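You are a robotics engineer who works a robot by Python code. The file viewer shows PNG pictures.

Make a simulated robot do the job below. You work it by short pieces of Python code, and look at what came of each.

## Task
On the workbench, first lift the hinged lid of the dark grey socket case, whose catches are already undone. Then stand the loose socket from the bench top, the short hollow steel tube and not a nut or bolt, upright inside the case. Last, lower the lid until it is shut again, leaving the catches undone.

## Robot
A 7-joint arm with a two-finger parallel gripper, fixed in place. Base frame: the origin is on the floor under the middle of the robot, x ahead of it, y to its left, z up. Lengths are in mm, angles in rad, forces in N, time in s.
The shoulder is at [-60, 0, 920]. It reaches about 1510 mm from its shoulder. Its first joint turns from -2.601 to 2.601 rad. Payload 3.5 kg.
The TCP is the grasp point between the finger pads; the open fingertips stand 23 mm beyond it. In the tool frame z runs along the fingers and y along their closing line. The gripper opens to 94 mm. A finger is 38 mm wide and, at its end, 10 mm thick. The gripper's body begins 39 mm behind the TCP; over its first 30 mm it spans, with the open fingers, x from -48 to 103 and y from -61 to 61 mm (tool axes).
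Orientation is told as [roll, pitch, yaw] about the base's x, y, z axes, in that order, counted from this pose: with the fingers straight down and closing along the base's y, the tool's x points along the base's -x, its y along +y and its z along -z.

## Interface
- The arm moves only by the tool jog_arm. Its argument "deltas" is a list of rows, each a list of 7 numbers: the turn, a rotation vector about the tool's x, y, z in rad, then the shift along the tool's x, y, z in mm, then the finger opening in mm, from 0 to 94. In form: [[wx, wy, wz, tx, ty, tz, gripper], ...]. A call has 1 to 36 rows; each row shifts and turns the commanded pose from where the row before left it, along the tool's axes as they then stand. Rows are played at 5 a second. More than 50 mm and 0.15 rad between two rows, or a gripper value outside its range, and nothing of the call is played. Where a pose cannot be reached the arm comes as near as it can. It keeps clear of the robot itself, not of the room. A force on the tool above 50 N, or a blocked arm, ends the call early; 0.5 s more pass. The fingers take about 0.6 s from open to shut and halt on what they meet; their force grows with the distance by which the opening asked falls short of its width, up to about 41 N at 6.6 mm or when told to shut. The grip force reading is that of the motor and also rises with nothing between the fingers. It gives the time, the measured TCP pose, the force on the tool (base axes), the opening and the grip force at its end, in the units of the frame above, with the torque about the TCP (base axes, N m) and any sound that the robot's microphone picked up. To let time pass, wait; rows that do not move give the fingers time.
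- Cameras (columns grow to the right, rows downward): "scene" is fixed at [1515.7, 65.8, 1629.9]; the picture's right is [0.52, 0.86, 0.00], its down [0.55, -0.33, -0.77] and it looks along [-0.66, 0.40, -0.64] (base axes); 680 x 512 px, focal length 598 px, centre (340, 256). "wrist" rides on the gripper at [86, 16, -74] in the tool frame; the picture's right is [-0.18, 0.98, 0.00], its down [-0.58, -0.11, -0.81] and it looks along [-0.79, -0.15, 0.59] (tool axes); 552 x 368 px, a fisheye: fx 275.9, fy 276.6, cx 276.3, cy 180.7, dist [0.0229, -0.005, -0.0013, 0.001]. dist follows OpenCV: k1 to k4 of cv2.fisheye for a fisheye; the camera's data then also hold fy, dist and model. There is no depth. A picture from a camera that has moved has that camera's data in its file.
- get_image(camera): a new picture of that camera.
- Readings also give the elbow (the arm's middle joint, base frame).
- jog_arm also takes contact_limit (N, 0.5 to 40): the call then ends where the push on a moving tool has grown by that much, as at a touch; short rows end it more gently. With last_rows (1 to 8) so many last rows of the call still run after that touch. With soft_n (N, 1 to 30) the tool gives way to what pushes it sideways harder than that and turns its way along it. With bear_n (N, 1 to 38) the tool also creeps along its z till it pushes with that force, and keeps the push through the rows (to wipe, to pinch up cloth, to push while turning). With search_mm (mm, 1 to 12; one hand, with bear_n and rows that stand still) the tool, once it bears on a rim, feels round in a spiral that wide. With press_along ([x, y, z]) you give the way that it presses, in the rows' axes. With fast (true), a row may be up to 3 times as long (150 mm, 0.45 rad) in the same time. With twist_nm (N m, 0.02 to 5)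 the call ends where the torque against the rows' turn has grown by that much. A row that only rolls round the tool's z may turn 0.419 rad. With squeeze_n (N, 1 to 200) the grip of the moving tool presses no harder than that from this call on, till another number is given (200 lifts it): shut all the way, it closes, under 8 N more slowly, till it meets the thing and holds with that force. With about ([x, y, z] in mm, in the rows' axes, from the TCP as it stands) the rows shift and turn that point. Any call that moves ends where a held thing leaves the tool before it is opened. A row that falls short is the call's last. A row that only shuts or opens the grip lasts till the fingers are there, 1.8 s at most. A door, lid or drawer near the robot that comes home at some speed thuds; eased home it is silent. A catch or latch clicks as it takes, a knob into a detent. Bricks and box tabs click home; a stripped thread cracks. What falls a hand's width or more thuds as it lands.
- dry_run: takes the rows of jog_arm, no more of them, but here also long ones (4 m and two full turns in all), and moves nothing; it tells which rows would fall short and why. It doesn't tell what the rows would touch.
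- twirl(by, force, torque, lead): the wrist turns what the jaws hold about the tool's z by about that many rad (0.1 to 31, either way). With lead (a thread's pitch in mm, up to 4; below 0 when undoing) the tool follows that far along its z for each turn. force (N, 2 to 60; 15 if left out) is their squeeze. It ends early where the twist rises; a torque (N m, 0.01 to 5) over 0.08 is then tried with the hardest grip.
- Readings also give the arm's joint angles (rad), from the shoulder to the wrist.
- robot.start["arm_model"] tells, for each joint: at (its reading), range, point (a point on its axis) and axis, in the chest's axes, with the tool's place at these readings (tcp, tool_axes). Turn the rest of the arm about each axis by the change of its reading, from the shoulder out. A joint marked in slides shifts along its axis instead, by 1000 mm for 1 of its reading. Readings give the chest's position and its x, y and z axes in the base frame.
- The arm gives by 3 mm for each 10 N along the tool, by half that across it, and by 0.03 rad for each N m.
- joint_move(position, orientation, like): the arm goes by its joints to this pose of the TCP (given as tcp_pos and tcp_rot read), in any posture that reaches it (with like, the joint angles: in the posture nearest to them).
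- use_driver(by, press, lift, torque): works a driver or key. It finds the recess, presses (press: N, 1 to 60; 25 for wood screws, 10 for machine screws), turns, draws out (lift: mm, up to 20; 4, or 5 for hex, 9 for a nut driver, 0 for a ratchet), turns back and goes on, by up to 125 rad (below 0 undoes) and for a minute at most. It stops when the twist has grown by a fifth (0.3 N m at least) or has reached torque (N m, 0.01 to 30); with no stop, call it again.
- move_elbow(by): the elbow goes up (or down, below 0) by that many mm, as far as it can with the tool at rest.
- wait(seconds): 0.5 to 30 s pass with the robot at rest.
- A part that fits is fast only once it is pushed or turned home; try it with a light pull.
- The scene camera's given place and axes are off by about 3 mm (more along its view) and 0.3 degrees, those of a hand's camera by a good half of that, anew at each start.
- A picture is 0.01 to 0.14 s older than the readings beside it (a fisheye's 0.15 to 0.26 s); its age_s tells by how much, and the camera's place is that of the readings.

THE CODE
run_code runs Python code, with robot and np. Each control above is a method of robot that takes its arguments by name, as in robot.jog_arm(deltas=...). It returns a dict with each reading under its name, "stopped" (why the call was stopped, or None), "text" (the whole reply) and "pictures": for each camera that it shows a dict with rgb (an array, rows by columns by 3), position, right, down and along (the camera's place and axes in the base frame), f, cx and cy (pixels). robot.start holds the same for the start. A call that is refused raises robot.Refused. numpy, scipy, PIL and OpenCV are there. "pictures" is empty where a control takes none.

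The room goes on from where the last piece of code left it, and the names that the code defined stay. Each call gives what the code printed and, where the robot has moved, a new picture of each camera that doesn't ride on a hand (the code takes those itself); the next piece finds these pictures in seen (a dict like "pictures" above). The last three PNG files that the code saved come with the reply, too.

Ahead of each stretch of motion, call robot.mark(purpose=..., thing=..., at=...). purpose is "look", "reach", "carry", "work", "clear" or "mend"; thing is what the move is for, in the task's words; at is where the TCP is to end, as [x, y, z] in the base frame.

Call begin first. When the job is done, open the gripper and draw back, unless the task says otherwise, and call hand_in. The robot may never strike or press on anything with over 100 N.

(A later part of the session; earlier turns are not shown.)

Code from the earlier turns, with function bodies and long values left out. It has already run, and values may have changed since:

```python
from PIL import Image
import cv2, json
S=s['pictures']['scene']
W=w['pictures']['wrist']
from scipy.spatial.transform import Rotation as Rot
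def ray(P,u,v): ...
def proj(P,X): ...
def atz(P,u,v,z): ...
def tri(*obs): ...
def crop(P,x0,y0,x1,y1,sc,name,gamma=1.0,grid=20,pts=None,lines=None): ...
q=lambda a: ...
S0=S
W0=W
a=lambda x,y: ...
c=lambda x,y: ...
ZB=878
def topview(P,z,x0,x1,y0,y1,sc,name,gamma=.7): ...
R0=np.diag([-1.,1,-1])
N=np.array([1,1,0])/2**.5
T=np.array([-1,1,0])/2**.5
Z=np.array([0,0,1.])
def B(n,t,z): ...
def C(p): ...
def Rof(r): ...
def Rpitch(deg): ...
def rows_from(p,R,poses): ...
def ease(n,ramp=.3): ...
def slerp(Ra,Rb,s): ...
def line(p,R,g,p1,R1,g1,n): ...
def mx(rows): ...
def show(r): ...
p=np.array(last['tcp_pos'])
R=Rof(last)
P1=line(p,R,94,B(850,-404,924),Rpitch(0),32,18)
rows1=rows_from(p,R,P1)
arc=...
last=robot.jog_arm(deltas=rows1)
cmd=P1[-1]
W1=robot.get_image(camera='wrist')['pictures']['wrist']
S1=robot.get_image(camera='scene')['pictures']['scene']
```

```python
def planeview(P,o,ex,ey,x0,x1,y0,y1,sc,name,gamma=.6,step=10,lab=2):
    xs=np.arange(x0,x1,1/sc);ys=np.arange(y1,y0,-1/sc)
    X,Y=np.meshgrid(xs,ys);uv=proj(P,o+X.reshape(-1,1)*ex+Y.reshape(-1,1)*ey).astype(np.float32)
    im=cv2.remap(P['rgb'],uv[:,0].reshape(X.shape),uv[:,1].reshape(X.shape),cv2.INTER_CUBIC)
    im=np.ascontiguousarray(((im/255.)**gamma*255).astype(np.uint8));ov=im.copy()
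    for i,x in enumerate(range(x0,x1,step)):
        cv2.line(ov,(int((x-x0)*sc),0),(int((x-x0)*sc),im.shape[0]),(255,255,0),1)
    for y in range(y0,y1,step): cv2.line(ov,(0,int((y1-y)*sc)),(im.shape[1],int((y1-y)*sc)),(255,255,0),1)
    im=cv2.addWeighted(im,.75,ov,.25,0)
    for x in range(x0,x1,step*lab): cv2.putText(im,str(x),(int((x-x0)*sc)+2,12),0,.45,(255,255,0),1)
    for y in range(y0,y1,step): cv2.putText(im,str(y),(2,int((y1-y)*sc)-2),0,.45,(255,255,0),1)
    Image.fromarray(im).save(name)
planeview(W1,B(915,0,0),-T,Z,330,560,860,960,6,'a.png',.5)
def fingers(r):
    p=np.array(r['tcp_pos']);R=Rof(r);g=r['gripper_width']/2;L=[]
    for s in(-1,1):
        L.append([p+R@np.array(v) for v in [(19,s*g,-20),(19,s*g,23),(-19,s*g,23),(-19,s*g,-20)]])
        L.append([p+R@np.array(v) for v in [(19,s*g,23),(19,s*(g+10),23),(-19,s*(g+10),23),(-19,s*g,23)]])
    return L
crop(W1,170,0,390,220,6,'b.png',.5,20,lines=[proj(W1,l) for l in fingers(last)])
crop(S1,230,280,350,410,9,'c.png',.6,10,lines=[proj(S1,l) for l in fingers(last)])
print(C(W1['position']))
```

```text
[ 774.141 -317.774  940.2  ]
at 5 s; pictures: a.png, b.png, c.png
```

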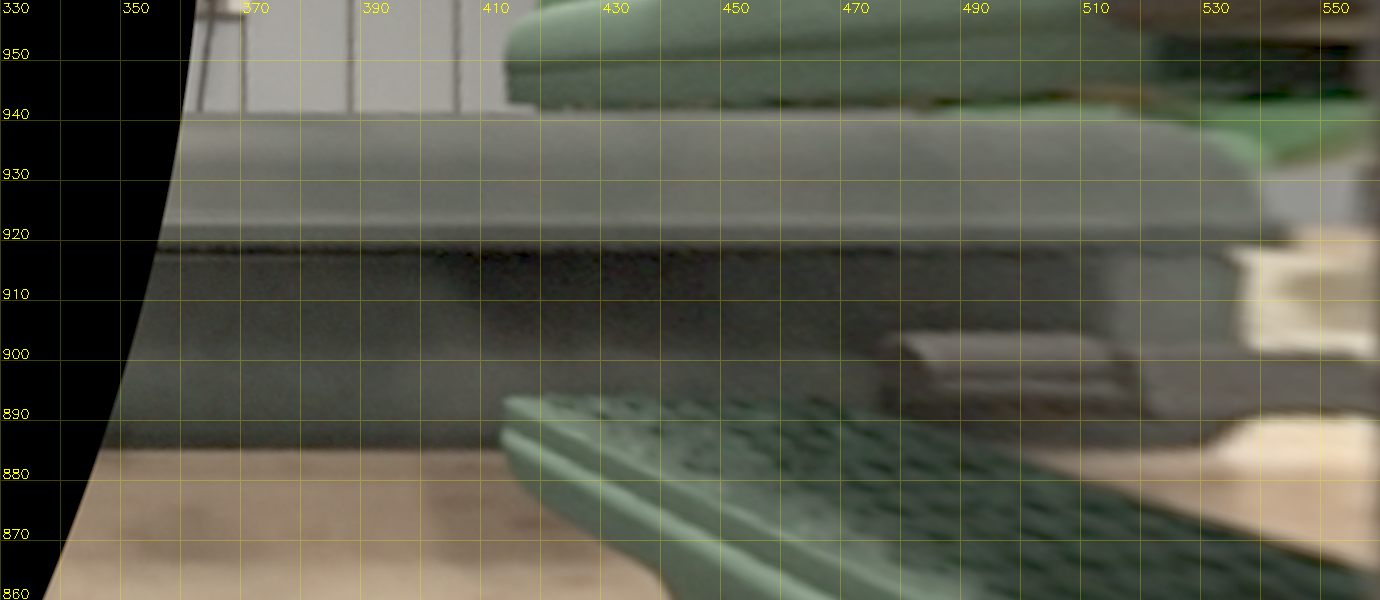

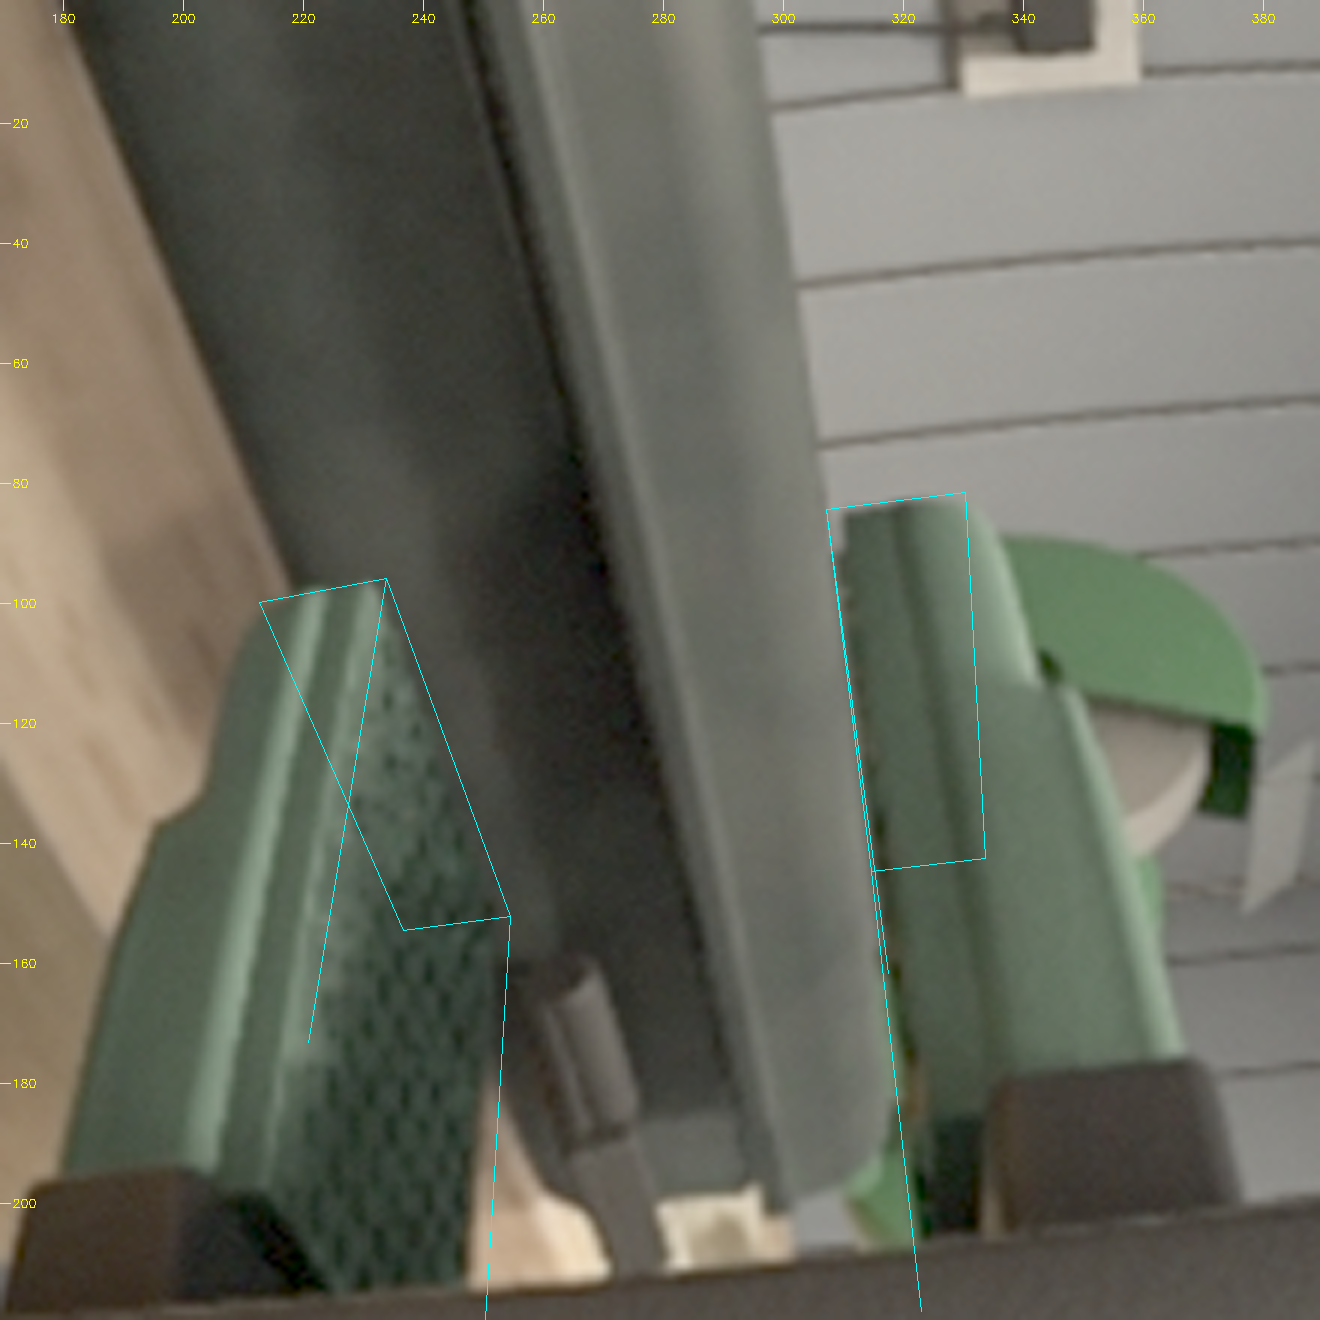

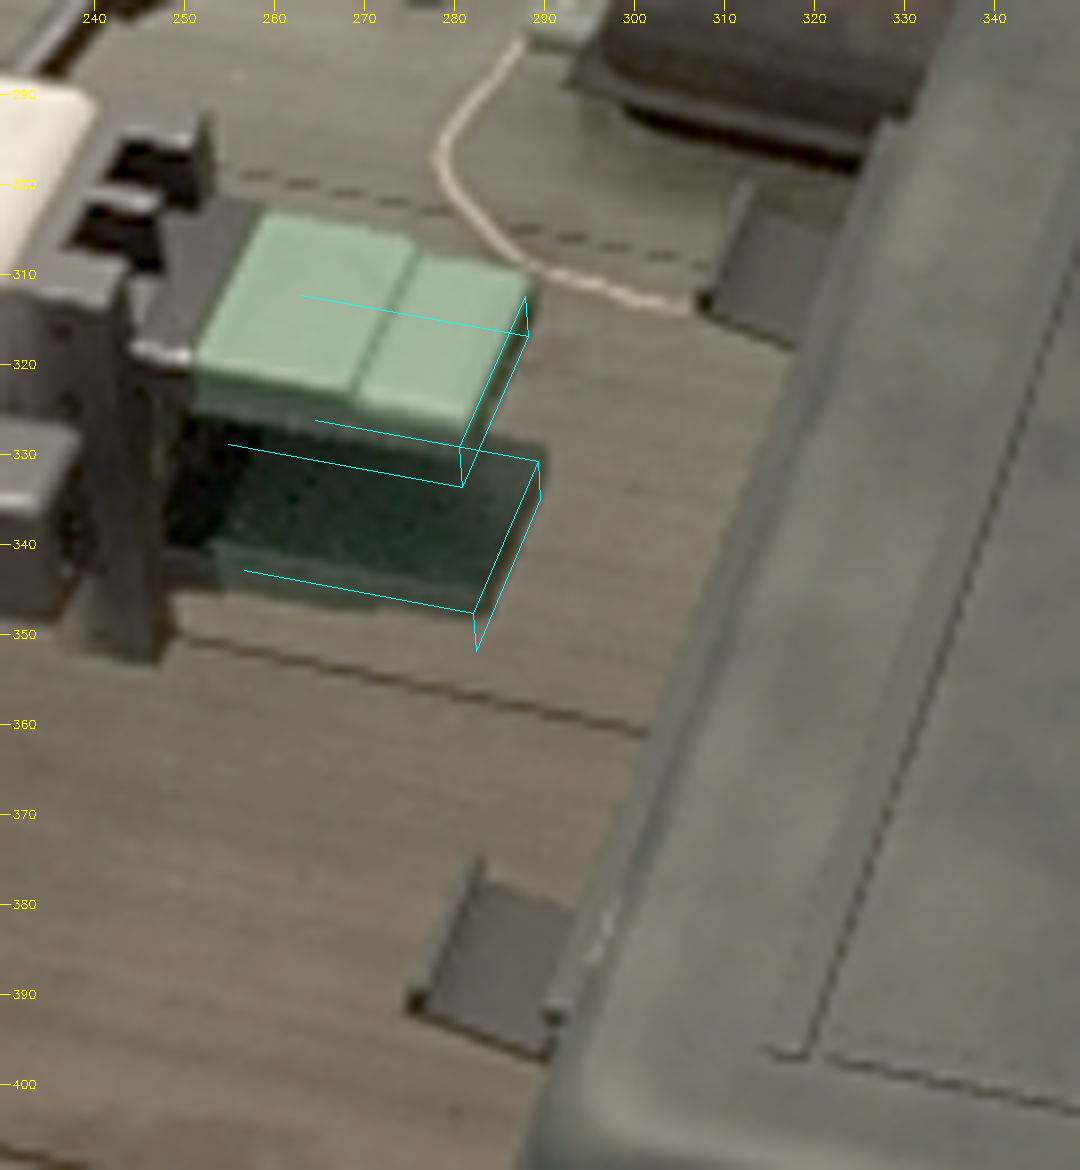

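```python
def fixS(P):
    P=dict(P);P['cx']+=1.0;P['cy']-=2.5;return P
Sc=fixS(S0)
for nm,pp,z in [('lip1',(183,795),922),('lip2',(405,200),922),('root',(198,797),922),('hinge1',(1005,922),918),('hinge2',(1080,466),918),('rimL',(163,910),921),('rimR',(1105,260),922),('rimR2',(975,1040),921),('near',(560,1030),918)]:
    print(nm,C(atz(Sc,*a(*pp),z)))
def go(poses,**kw):
    global last,cmd
    rows=rows_from(cmd[0],cmd[1],poses);print(mx(rows))
    last=robot.jog_arm(deltas=rows,**kw);show(last)
    cmd=poses[-1] if not last['stopped'] else (np.array(last['tcp_pos']),Rof(last),poses[-1][2])
    return last
def pics():
    return robot.get_image(camera='wrist')['pictures']['wrist'],fixS(robot.get_image(camera='scene')['pictures']['scene'])
go(line(*cmd,B(893,-407,927),Rpitch(0),32,5))
W2,S2=pics()
crop(W2,170,0,390,220,6,'b.png',.5,20)
crop(S2,250,280,370,410,9,'c.png',.6,10)
```

```text
lip1 [ 916.032 -518.064  922.   ]
lip2 [ 914.051 -302.715  922.   ]
root [ 919.735 -517.755  922.   ]
hinge1 [1114.011 -503.537  918.   ]
hinge2 [1114.199 -354.889  918.   ]
rimL [ 921.292 -550.156  921.   ]
rimR [1111.894 -278.915  922.   ]
rimR2 [1111.646 -539.176  921.   ]
near [1018.909 -557.425  918.   ]
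(5, np.float64(1.3409963041005615e-16), np.float64(11.78421692752821))
time: 6.1
tcp_pos: [918.7, 343.8, 928.2]
tcp_rot: [1.569, -0.003, -0.782]
force: [0.0, -0.7, -0.8]
wrist_torque: [0.0, 0.01, 0.01]
gripper_width: 32.3
grasp_force: 0.1
joint angles: [-0.253, 1.581, 0.145, 0.201, 1.55, -0.536, 0.019]
elbow: [703.3, 197.2, 928.3]
joints allow a turn about the tool's z of: [2.967, -2.967]
chest position: [-61.0, 0.7, 918.5]
chest axes: [[1.0, 0.0, 0.0002], [0.0, 1.0, -0.0006], [-0.0002, 0.0006, 1.0]]
ntz [ 892.722 -406.516  928.2  ] z [ 1.     0.003 -0.002] x [-0.003  1.    -0.003] F ntz [-0.495 -0.495 -0.8  ]
at 6 s; pictures: scene, b.png, c.png
```

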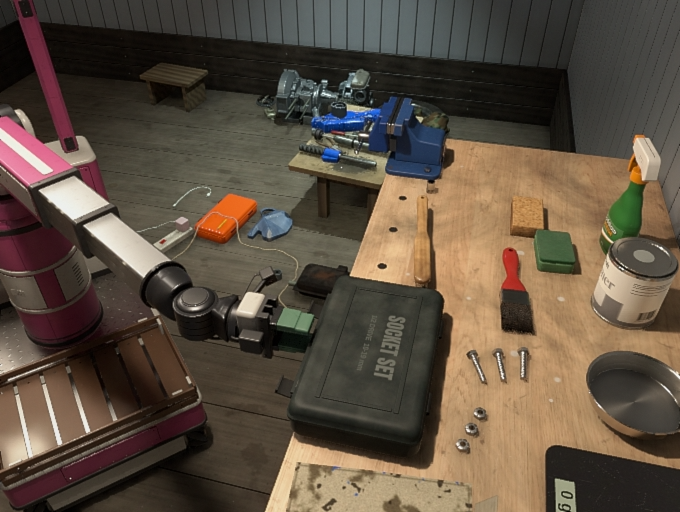

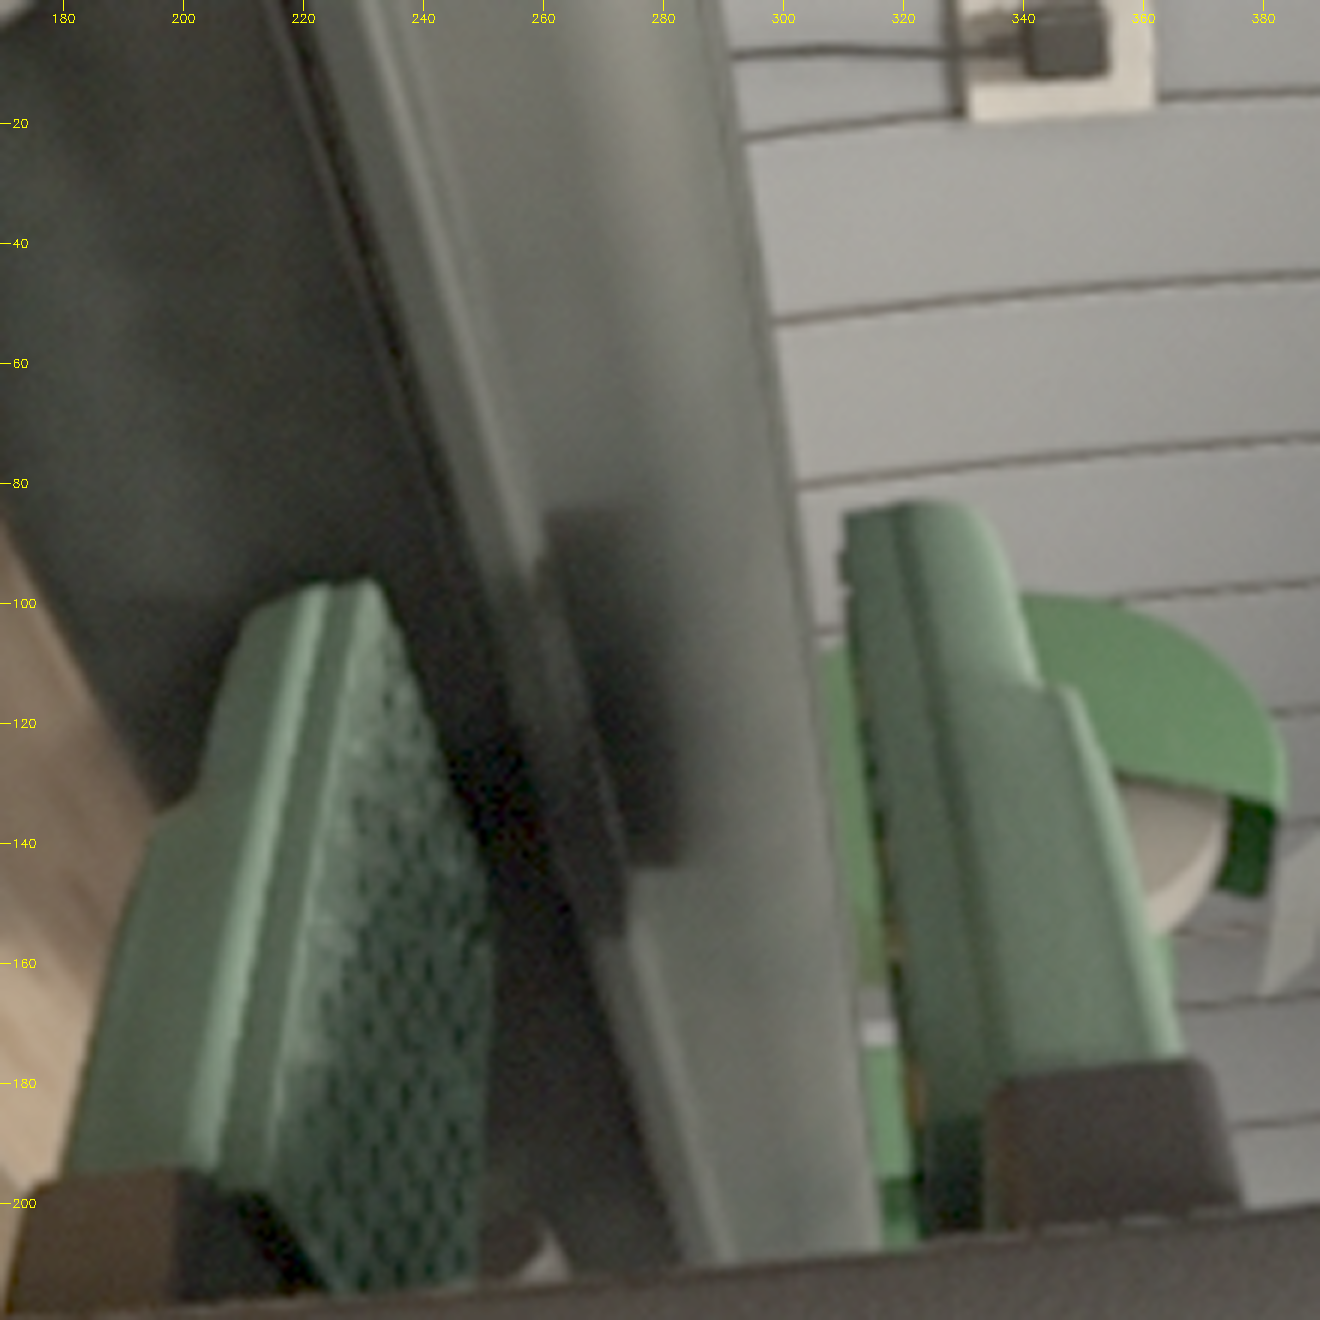

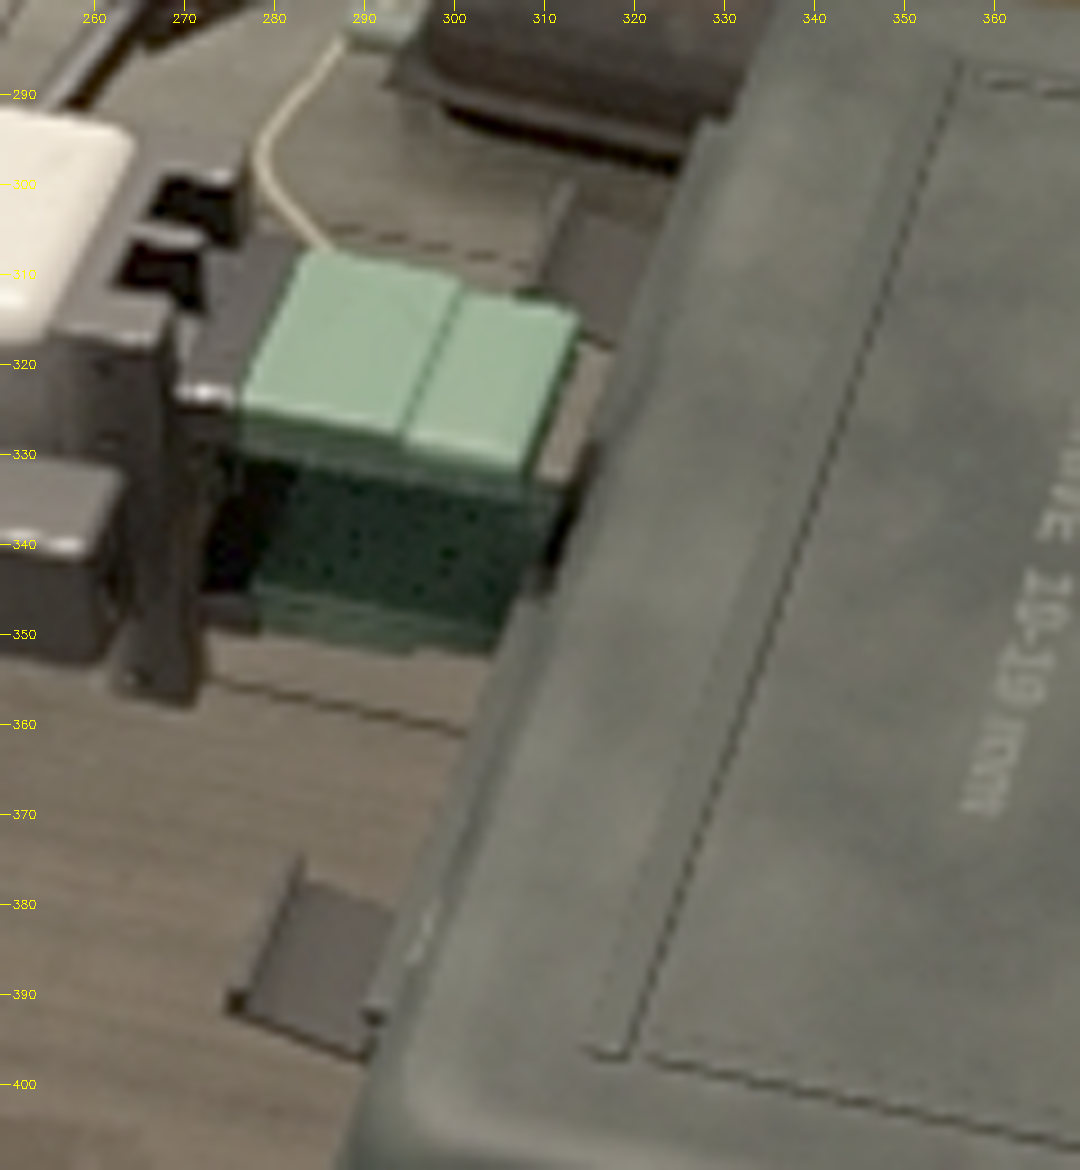

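```python
def prof(P,t0,t1,zs,n=915):
    ts=np.linspace(t0,t1,40);out=[]
    g=P['rgb'].astype(np.float32).mean(2)
    for z in zs:
        uv=proj(P,np.array([B(n-(t+410)*0.009,t,z) for t in ts])).astype(np.float32)
        out.append(cv2.remap(g,uv[:,:1],uv[:,1:],cv2.INTER_CUBIC).mean())
    return np.array(out)
zs=np.arange(876,945,.5)
pr=np.c_[zs,prof(W1,-362,-400,zs),prof(W2,-355,-378,zs),prof(W0,-514,-500,zs),prof(W0,-531,-523,zs)]
print([C(w_['position']) for w_ in (W1,W2,W0)])
print(np.round(pr[((zs>880)&(zs<892))|((zs>910)&(zs<932))],1))
```

```text
[array([ 774.141, -317.774,  940.2  ]), array([ 818.264, -319.612,  943.1  ]), array([ 637.527, -619.426, 1145.5  ])]
[[880.5  60.   43.9  66.8  73.1]
 [881.   57.2  43.9  66.5  72.2]
 [881.5  55.2  43.5  66.3  71.4]
 [882.   55.4  42.2  65.9  70.7]
 [882.5  56.6  40.4  65.1  69.3]
 [883.   57.2  38.7  63.2  66.7]
 [883.5  58.2  36.3  59.9  61.8]
 [884.   58.   33.7  54.6  55.1]
 [884.5  49.3  31.5  47.5  46.3]
 [885.   31.2  29.6  39.3  37. ]
 [885.5  15.2  28.4  31.   28.7]
 [886.   10.   27.   23.8  22.6]
 [886.5  10.4  22.   18.7  19.4]
 [887.   10.8  15.7  16.   18.6]
 [887.5  11.3  12.   15.3  19.3]
 [888.   12.8  10.2  15.6  20.5]
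 [888.5  14.2   8.9  16.2  21.7]
 [889.   15.1   9.4  16.5  22.7]
 [889.5  15.6  10.5  16.5  23.4]
 [890.   16.   11.6  16.3  24. ]
 [890.5  16.5  12.3  15.9  24.5]
 [891.   17.2  12.8  15.6  25.1]
 [891.5  17.9  13.4  15.8  25.6]
 [910.5  12.7  10.8  14.1  41.4]
 [911.   12.5  10.8  14.1  41. ]
 [911.5  12.4  10.7  14.   40.9]
 [912.   12.2  10.4  14.1  41. ]
 [912.5  11.9  10.3  14.1  41.1]
 [913.   11.5  10.1  14.3  40.7]
 [913.5  11.    9.7  15.   40.3]
 [914.   10.5   9.2  16.7  40.3]
 [914.5  10.2   8.8  19.2  41. ]
 [915.    9.6   8.4  21.9  42.1]
 [915.5   9.    7.9  24.2  43.2]
 [916.    8.8   7.1  26.4  43.2]
 [916.5  10.2   6.8  29.2  41.4]
 [917.   11.    9.4  33.7  37.8]
 [917.5   7.1   9.6  40.3  33.3]
 [918.    3.3   4.5  48.4  29.2]
 [918.5   4.9   6.   56.2  26.2]
 [919.    9.6   9.9  61.6  24.8]
 [919.5  15.   19.2  63.1  25.2]
 [920.   22.8  26.   61.   27.7]
 [920.5  28.4  25.9  56.7  32.3]
 [921.   29.1  25.8  52.5  38.9]
 [921.5  28.5  26.1  49.5  46.7]
 [922.   30.7  34.9  48.2  53.7]
 [922.5  40.   50.9  48.3  58.3]
 [923.   52.9  58.1  49.1  59.9]
 [923.5  58.   49.4  49.9  59.1]
 [924.   54.   46.2  50.2  56.6]
 [924.5  50.   47.4  49.9  53.7]
 [925.   46.8  44.6  49.   51.2]
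 [925.5  43.6  41.4  47.9  49.7]
 [926.   42.7  40.8  46.9  48.8]
 [926.5  42.7  40.9  46.3  48.1]
 [927.   42.5  41.1  46.   47.5]
 [927.5  42.5  41.1  45.9  47. ]
 [928.   42.5  41.3  45.6  46.4]
 [928.5  42.3  41.2  45.   45.9]
 [929.   42.3  41.1  44.   45.4]
 [929.5  42.1  41.   42.4  45.1]
 [930.   42.1  40.5  40.6  45. ]
 [930.5  42.   40.3  38.7  44.9]
 [931.   41.6  39.9  36.8  44.7]
 [931.5  41.5  39.6  34.8  44.5]]
at 6 s; pictures: none, as the robot has not moved
```

```python
r=go([(B(893+1.3*i,-407,927+.4*i),Rpitch(0),32) for i in range(1,5)],contact_limit=3)
if not r['stopped']:
    robot.mark(purpose='work',thing='lid of the socket case',at=B(1160,-407,1100).tolist())
    go([(B(898.2,-407,932),Rpitch(0),32),(B(898.2,-407,937),Rpitch(0),32),(B(898.2,-407,943),Rpitch(0),32),(B(898.4,-407,950),Rpitch(0),32),(B(899.5,-407,957),Rpitch(0),32),(B(901,-407,962),Rpitch(0),32)])
W3,S3=pics()
crop(W3,100,0,400,230,5,'b.png',.5,20)
crop(S3,240,250,460,470,5,'c.png',.6,20)
```

```text
(4, np.float64(6.16974295424288e-33), np.float64(1.3601470508737319))
time: 7.6
tcp_pos: [923.2, 346.5, 928.5]
tcp_rot: [1.569, -0.003, -0.782]
force: [-0.2, -0.2, 0.7]
wrist_torque: [0.03, -0.01, -0.02]
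gripper_width: 32.3
grasp_force: 0.2
joint angles: [-0.255, 1.583, 0.148, 0.202, 1.546, -0.534, 0.024]
elbow: [705.1, 197.5, 930.6]
joints allow a turn about the tool's z of: [2.967, -2.967]
chest position: [-61.0, 0.8, 918.5]
chest axes: [[1.0, 0.0, 0.0002], [0.0, 1.0, -0.0006], [-0.0002, 0.0006, 1.0]]
stopped in row 4: the force on the tool changed by as much as was asked; the commanded pose now lies on the row's line, as far along as the tool got
ntz [ 897.813 -407.788  928.5  ] z [ 1.     0.003 -0.002] x [-0.003  1.    -0.003] F ntz [-0.283  0.     0.7  ]
at 8 s; pictures: scene, b.png, c.png
```

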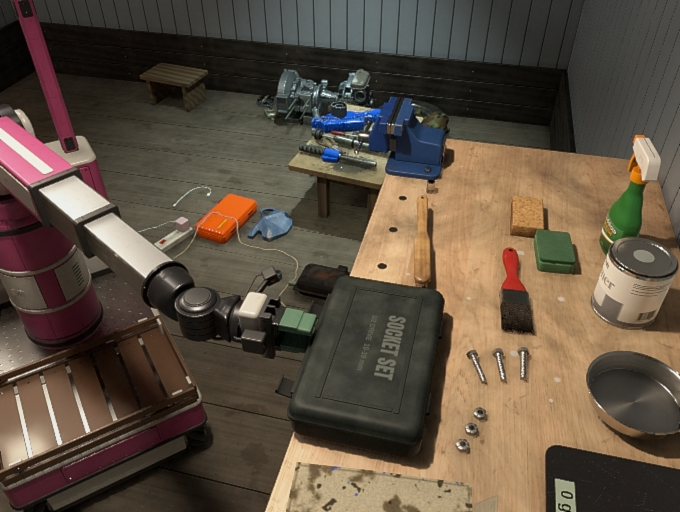

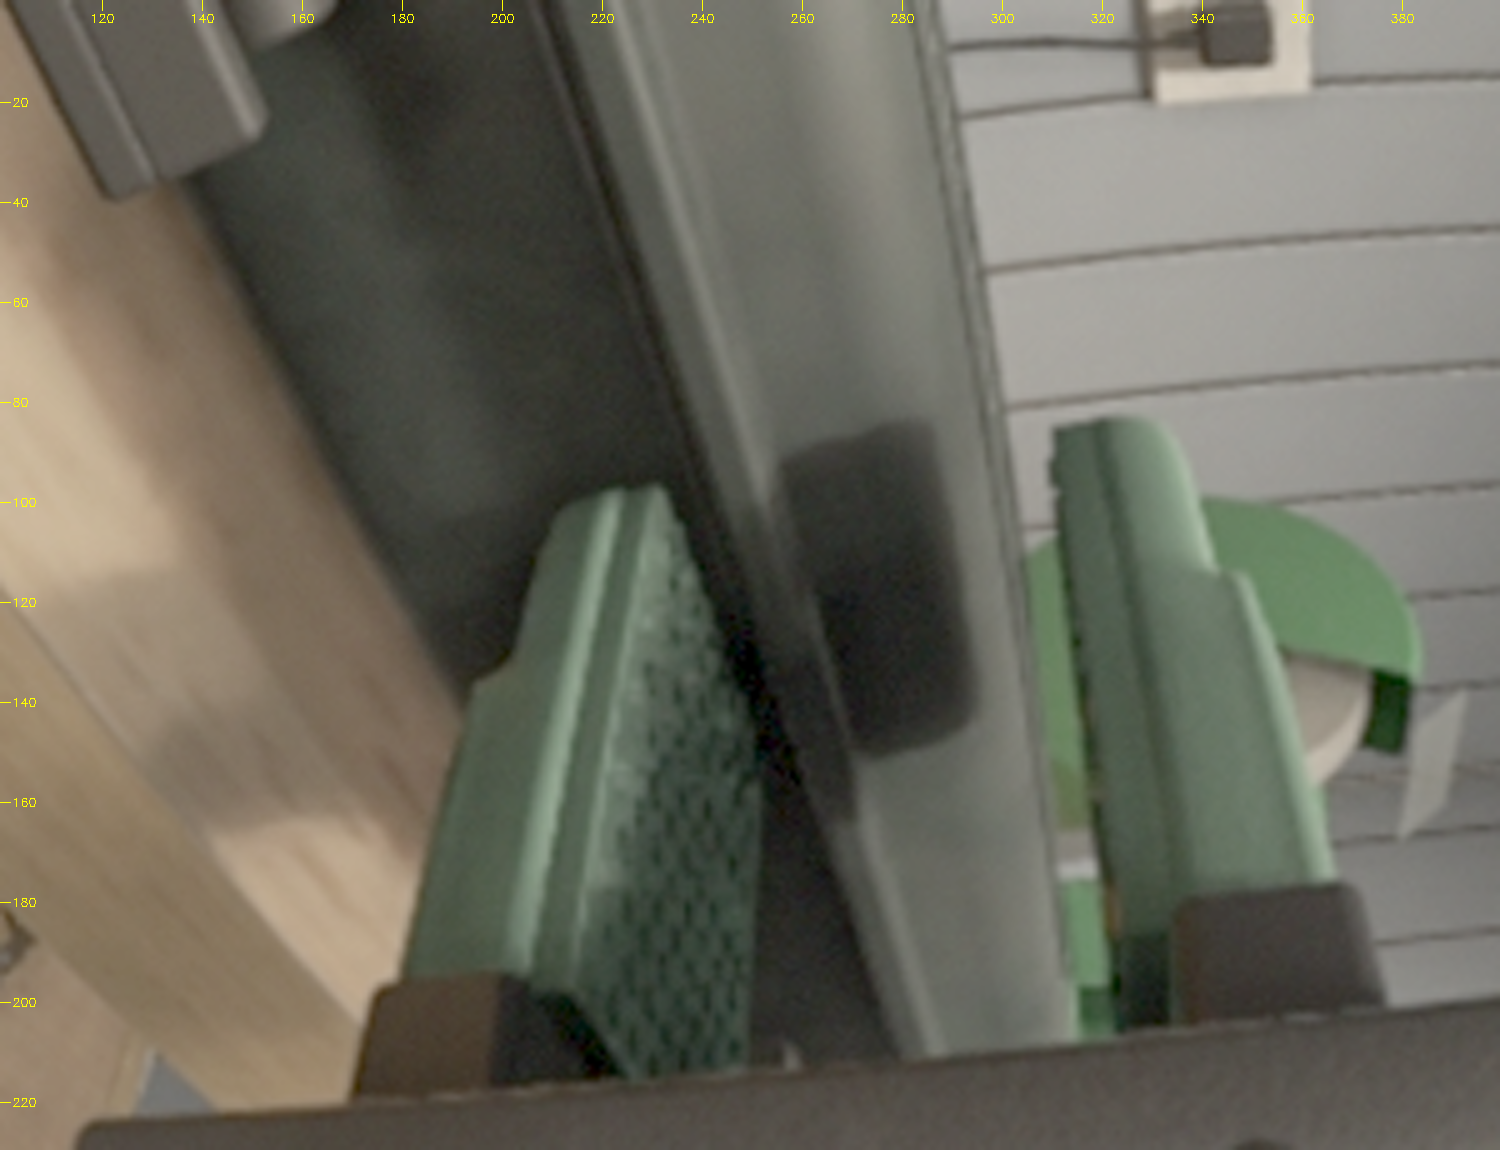

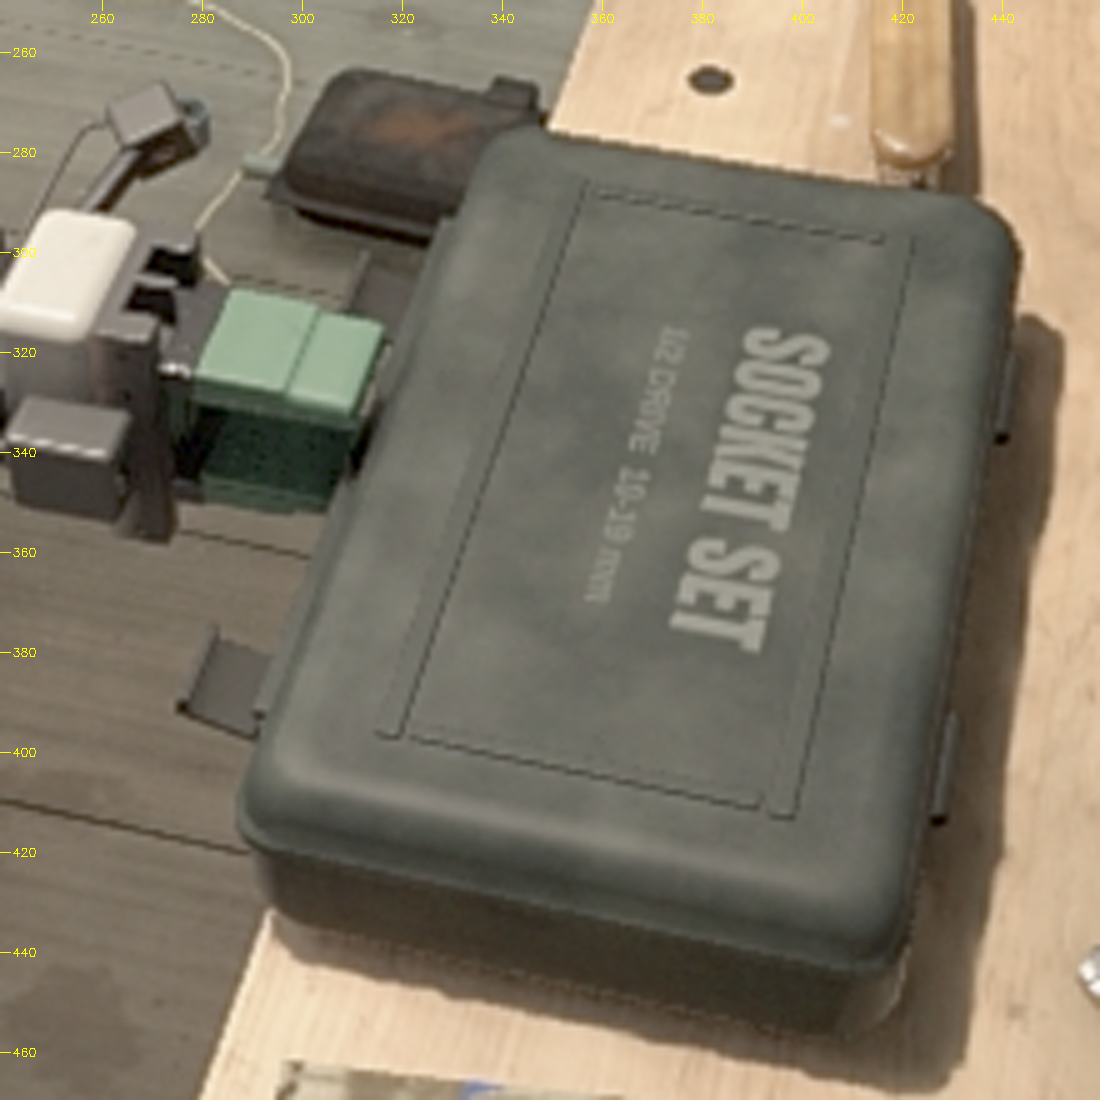

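```python
cmd=(B(897.8,-407,928.5),Rpitch(0),32)
robot.mark(purpose='work',thing='lid of the socket case',at=B(1160,-407,1100).tolist())
go([(B(n,-407,z),Rpitch(0),32) for n,z in [(897,931),(897,935),(897,940),(897,946),(897.5,953),(899,959),(901,963)]])
W3,S3=pics()
crop(W3,100,0,400,230,5,'b.png',.5,20)
crop(S3,240,250,460,470,5,'c.png',.6,20)
```

```text
(7, np.float64(0.0), np.float64(7.017834423809104))
time: 9.3
tcp_pos: [925.6, 347.7, 963.4]
tcp_rot: [1.566, -0.002, -0.785]
force: [-0.9, 0.2, -0.2]
wrist_torque: [-0.03, 0.02, 0.0]
gripper_width: 32.1
grasp_force: 0.1
joint angles: [-0.255, 1.62, 0.15, 0.204, 1.482, -0.536, 0.099]
elbow: [708.7, 198.1, 958.3]
joints allow a turn about the tool's z of: [2.793, -2.967]
chest position: [-61.1, 0.8, 918.5]
chest axes: [[1.0, 0.0, 0.0002], [0.0, 1.0, -0.0006], [-0.0002, 0.0006, 1.0]]
ntz [ 900.359 -408.637  963.4  ] z [ 1.     0.    -0.005] x [-0.     1.    -0.002] F ntz [-0.495  0.778 -0.2  ]
at 9 s; pictures: scene, b.png, c.png
```

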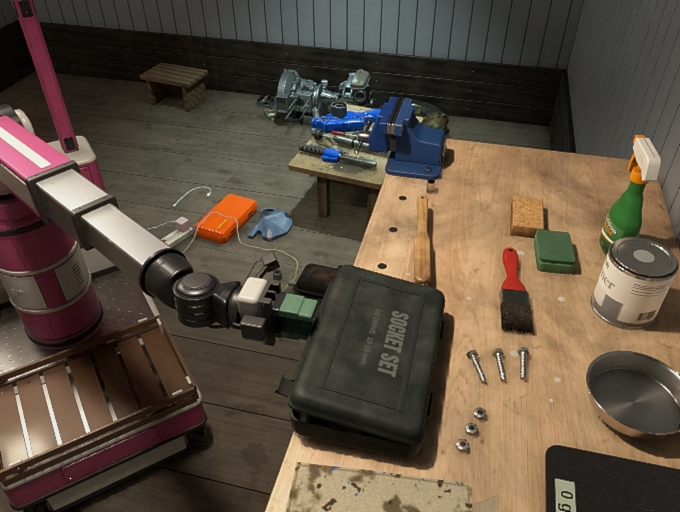

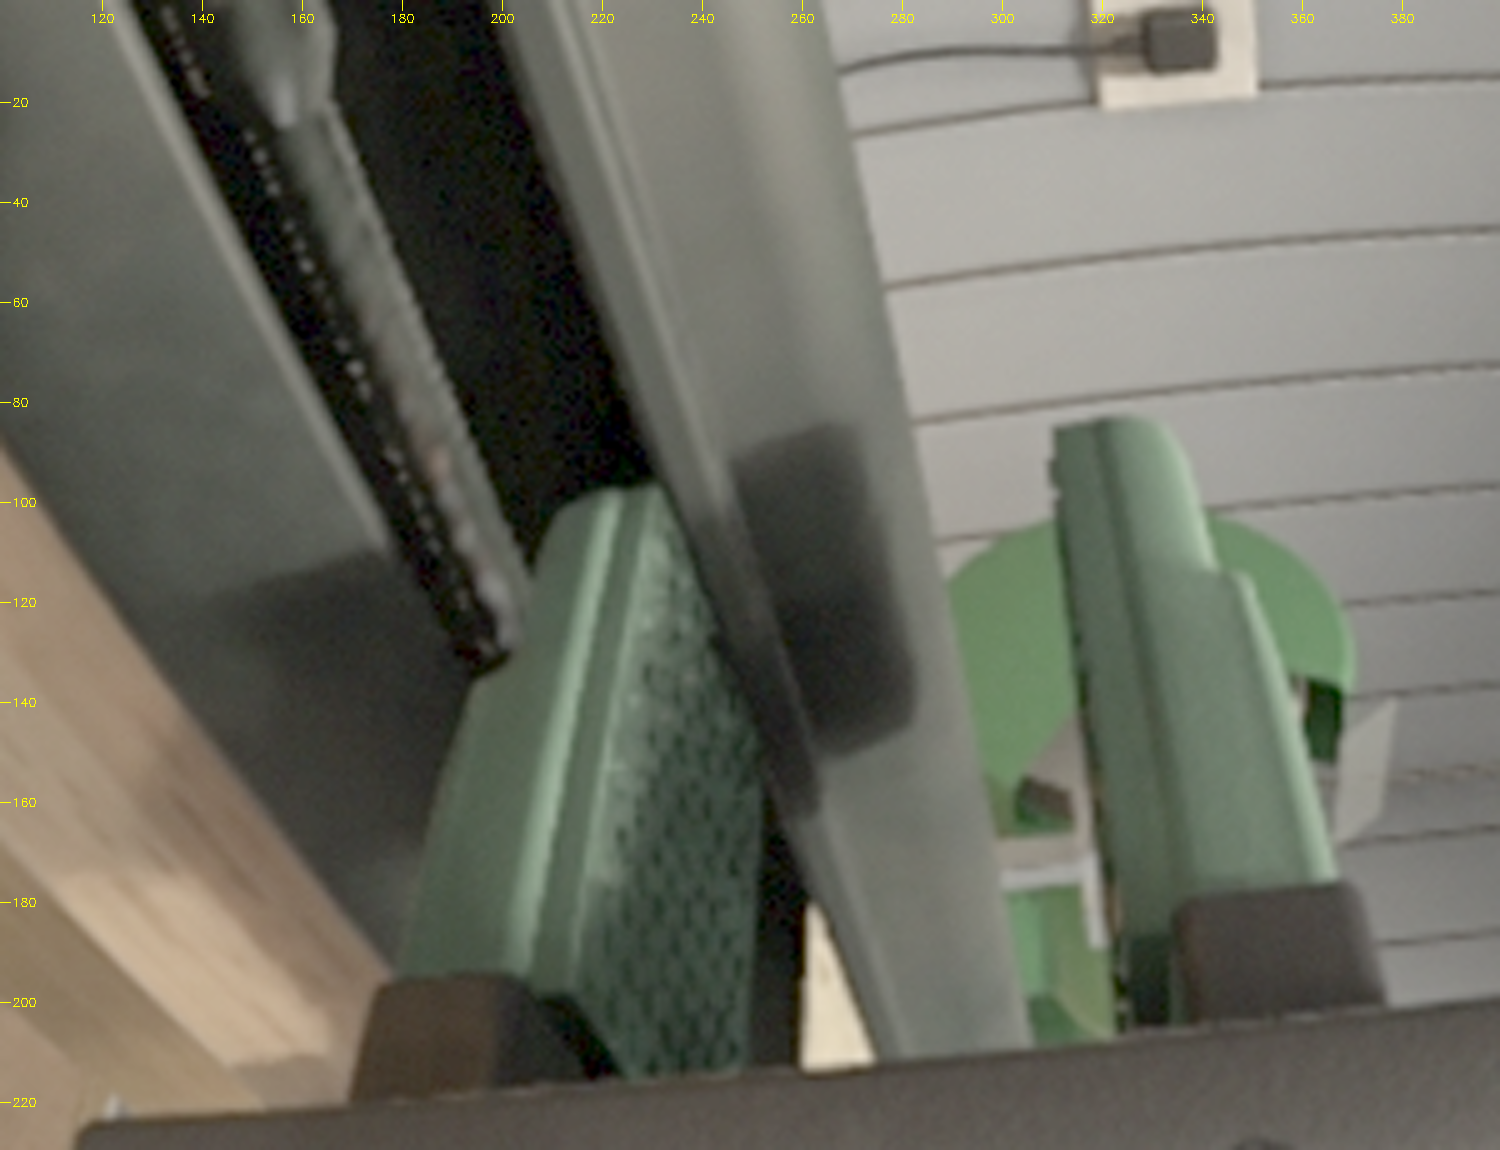

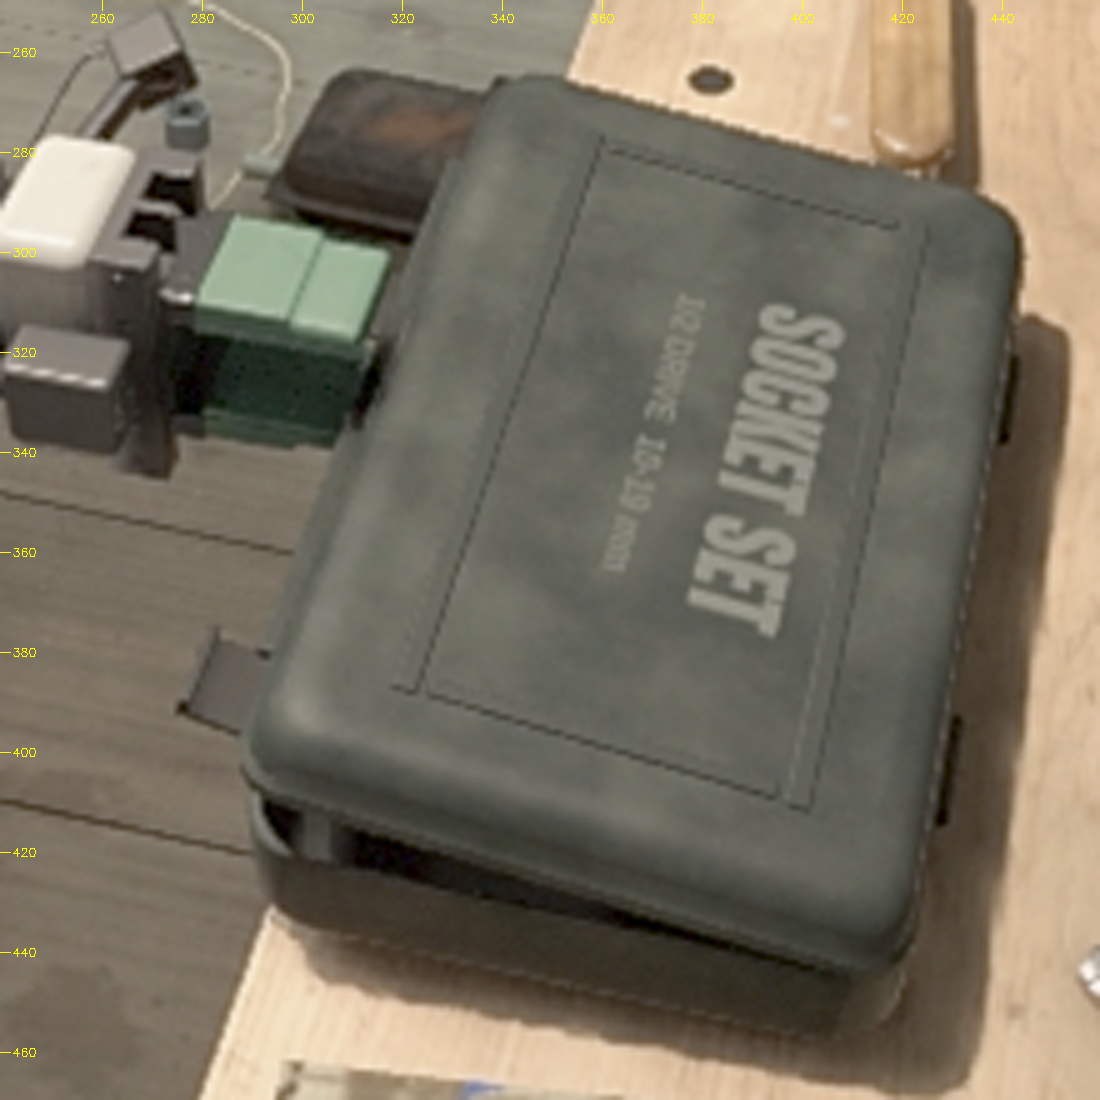

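```python
Hn,Hz=1114,918.5
def fork(phi,th,d,g,r=191,t=-407):
    f=np.radians(phi);R=Rpitch(th)
    K=B(Hn-r*np.cos(f),t,Hz+r*np.sin(f))
    return (K-R[:,2]*(23-d)+R[:,1]*g/2,R,g)
print(C(fork(8.6,0,0,32)[0]),C(cmd[0]))
thf=lambda ph:np.interp(ph,[8.6,25,75,110,120],[0,15,54,76,80])
df=lambda ph:np.interp(ph,[8.6,14,24],[-1,13,23])
phis=8.6+(75-8.6)*ease(18,.25)
go([fork(ph,thf(ph),df(ph),32) for ph in phis])
W4,S4=pics()
crop(W4,0,0,552,368,3,'b.png',.5,50)
crop(S4,260,170,500,470,4,'c.png',.6,20)
```

```text
[ 902.148 -407.     963.061] [ 901. -407.  963.]
(18, np.float64(0.07819437932265677), np.float64(18.663496995460164))
time: 13.3
tcp_pos: [1049.1, 473.1, 1113.6]
tcp_rot: [0.625, -0.002, -0.786]
force: [-2.0, -1.6, 3.6]
wrist_torque: [0.03, 0.13, 0.02]
gripper_width: 32.1
grasp_force: 0.2
joint angles: [-0.37, 1.862, 0.284, 0.337, 0.246, -1.288, 1.157]
elbow: [887.3, 367.9, 1224.0]
joints allow a turn about the tool's z of: [1.745, -4.014]
chest position: [-61.1, 0.9, 918.5]
chest axes: [[1.0, 0.0, 0.0002], [0.0, 1.0, -0.0007], [-0.0002, 0.0007, 1.0]]
ntz [1076.358 -407.294 1113.6  ] z [ 0.585 -0.002 -0.811] x [ 0.001  1.    -0.002] F ntz [-2.546  0.283  3.6  ]
at 13 s; pictures: scene, b.png, c.png
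```

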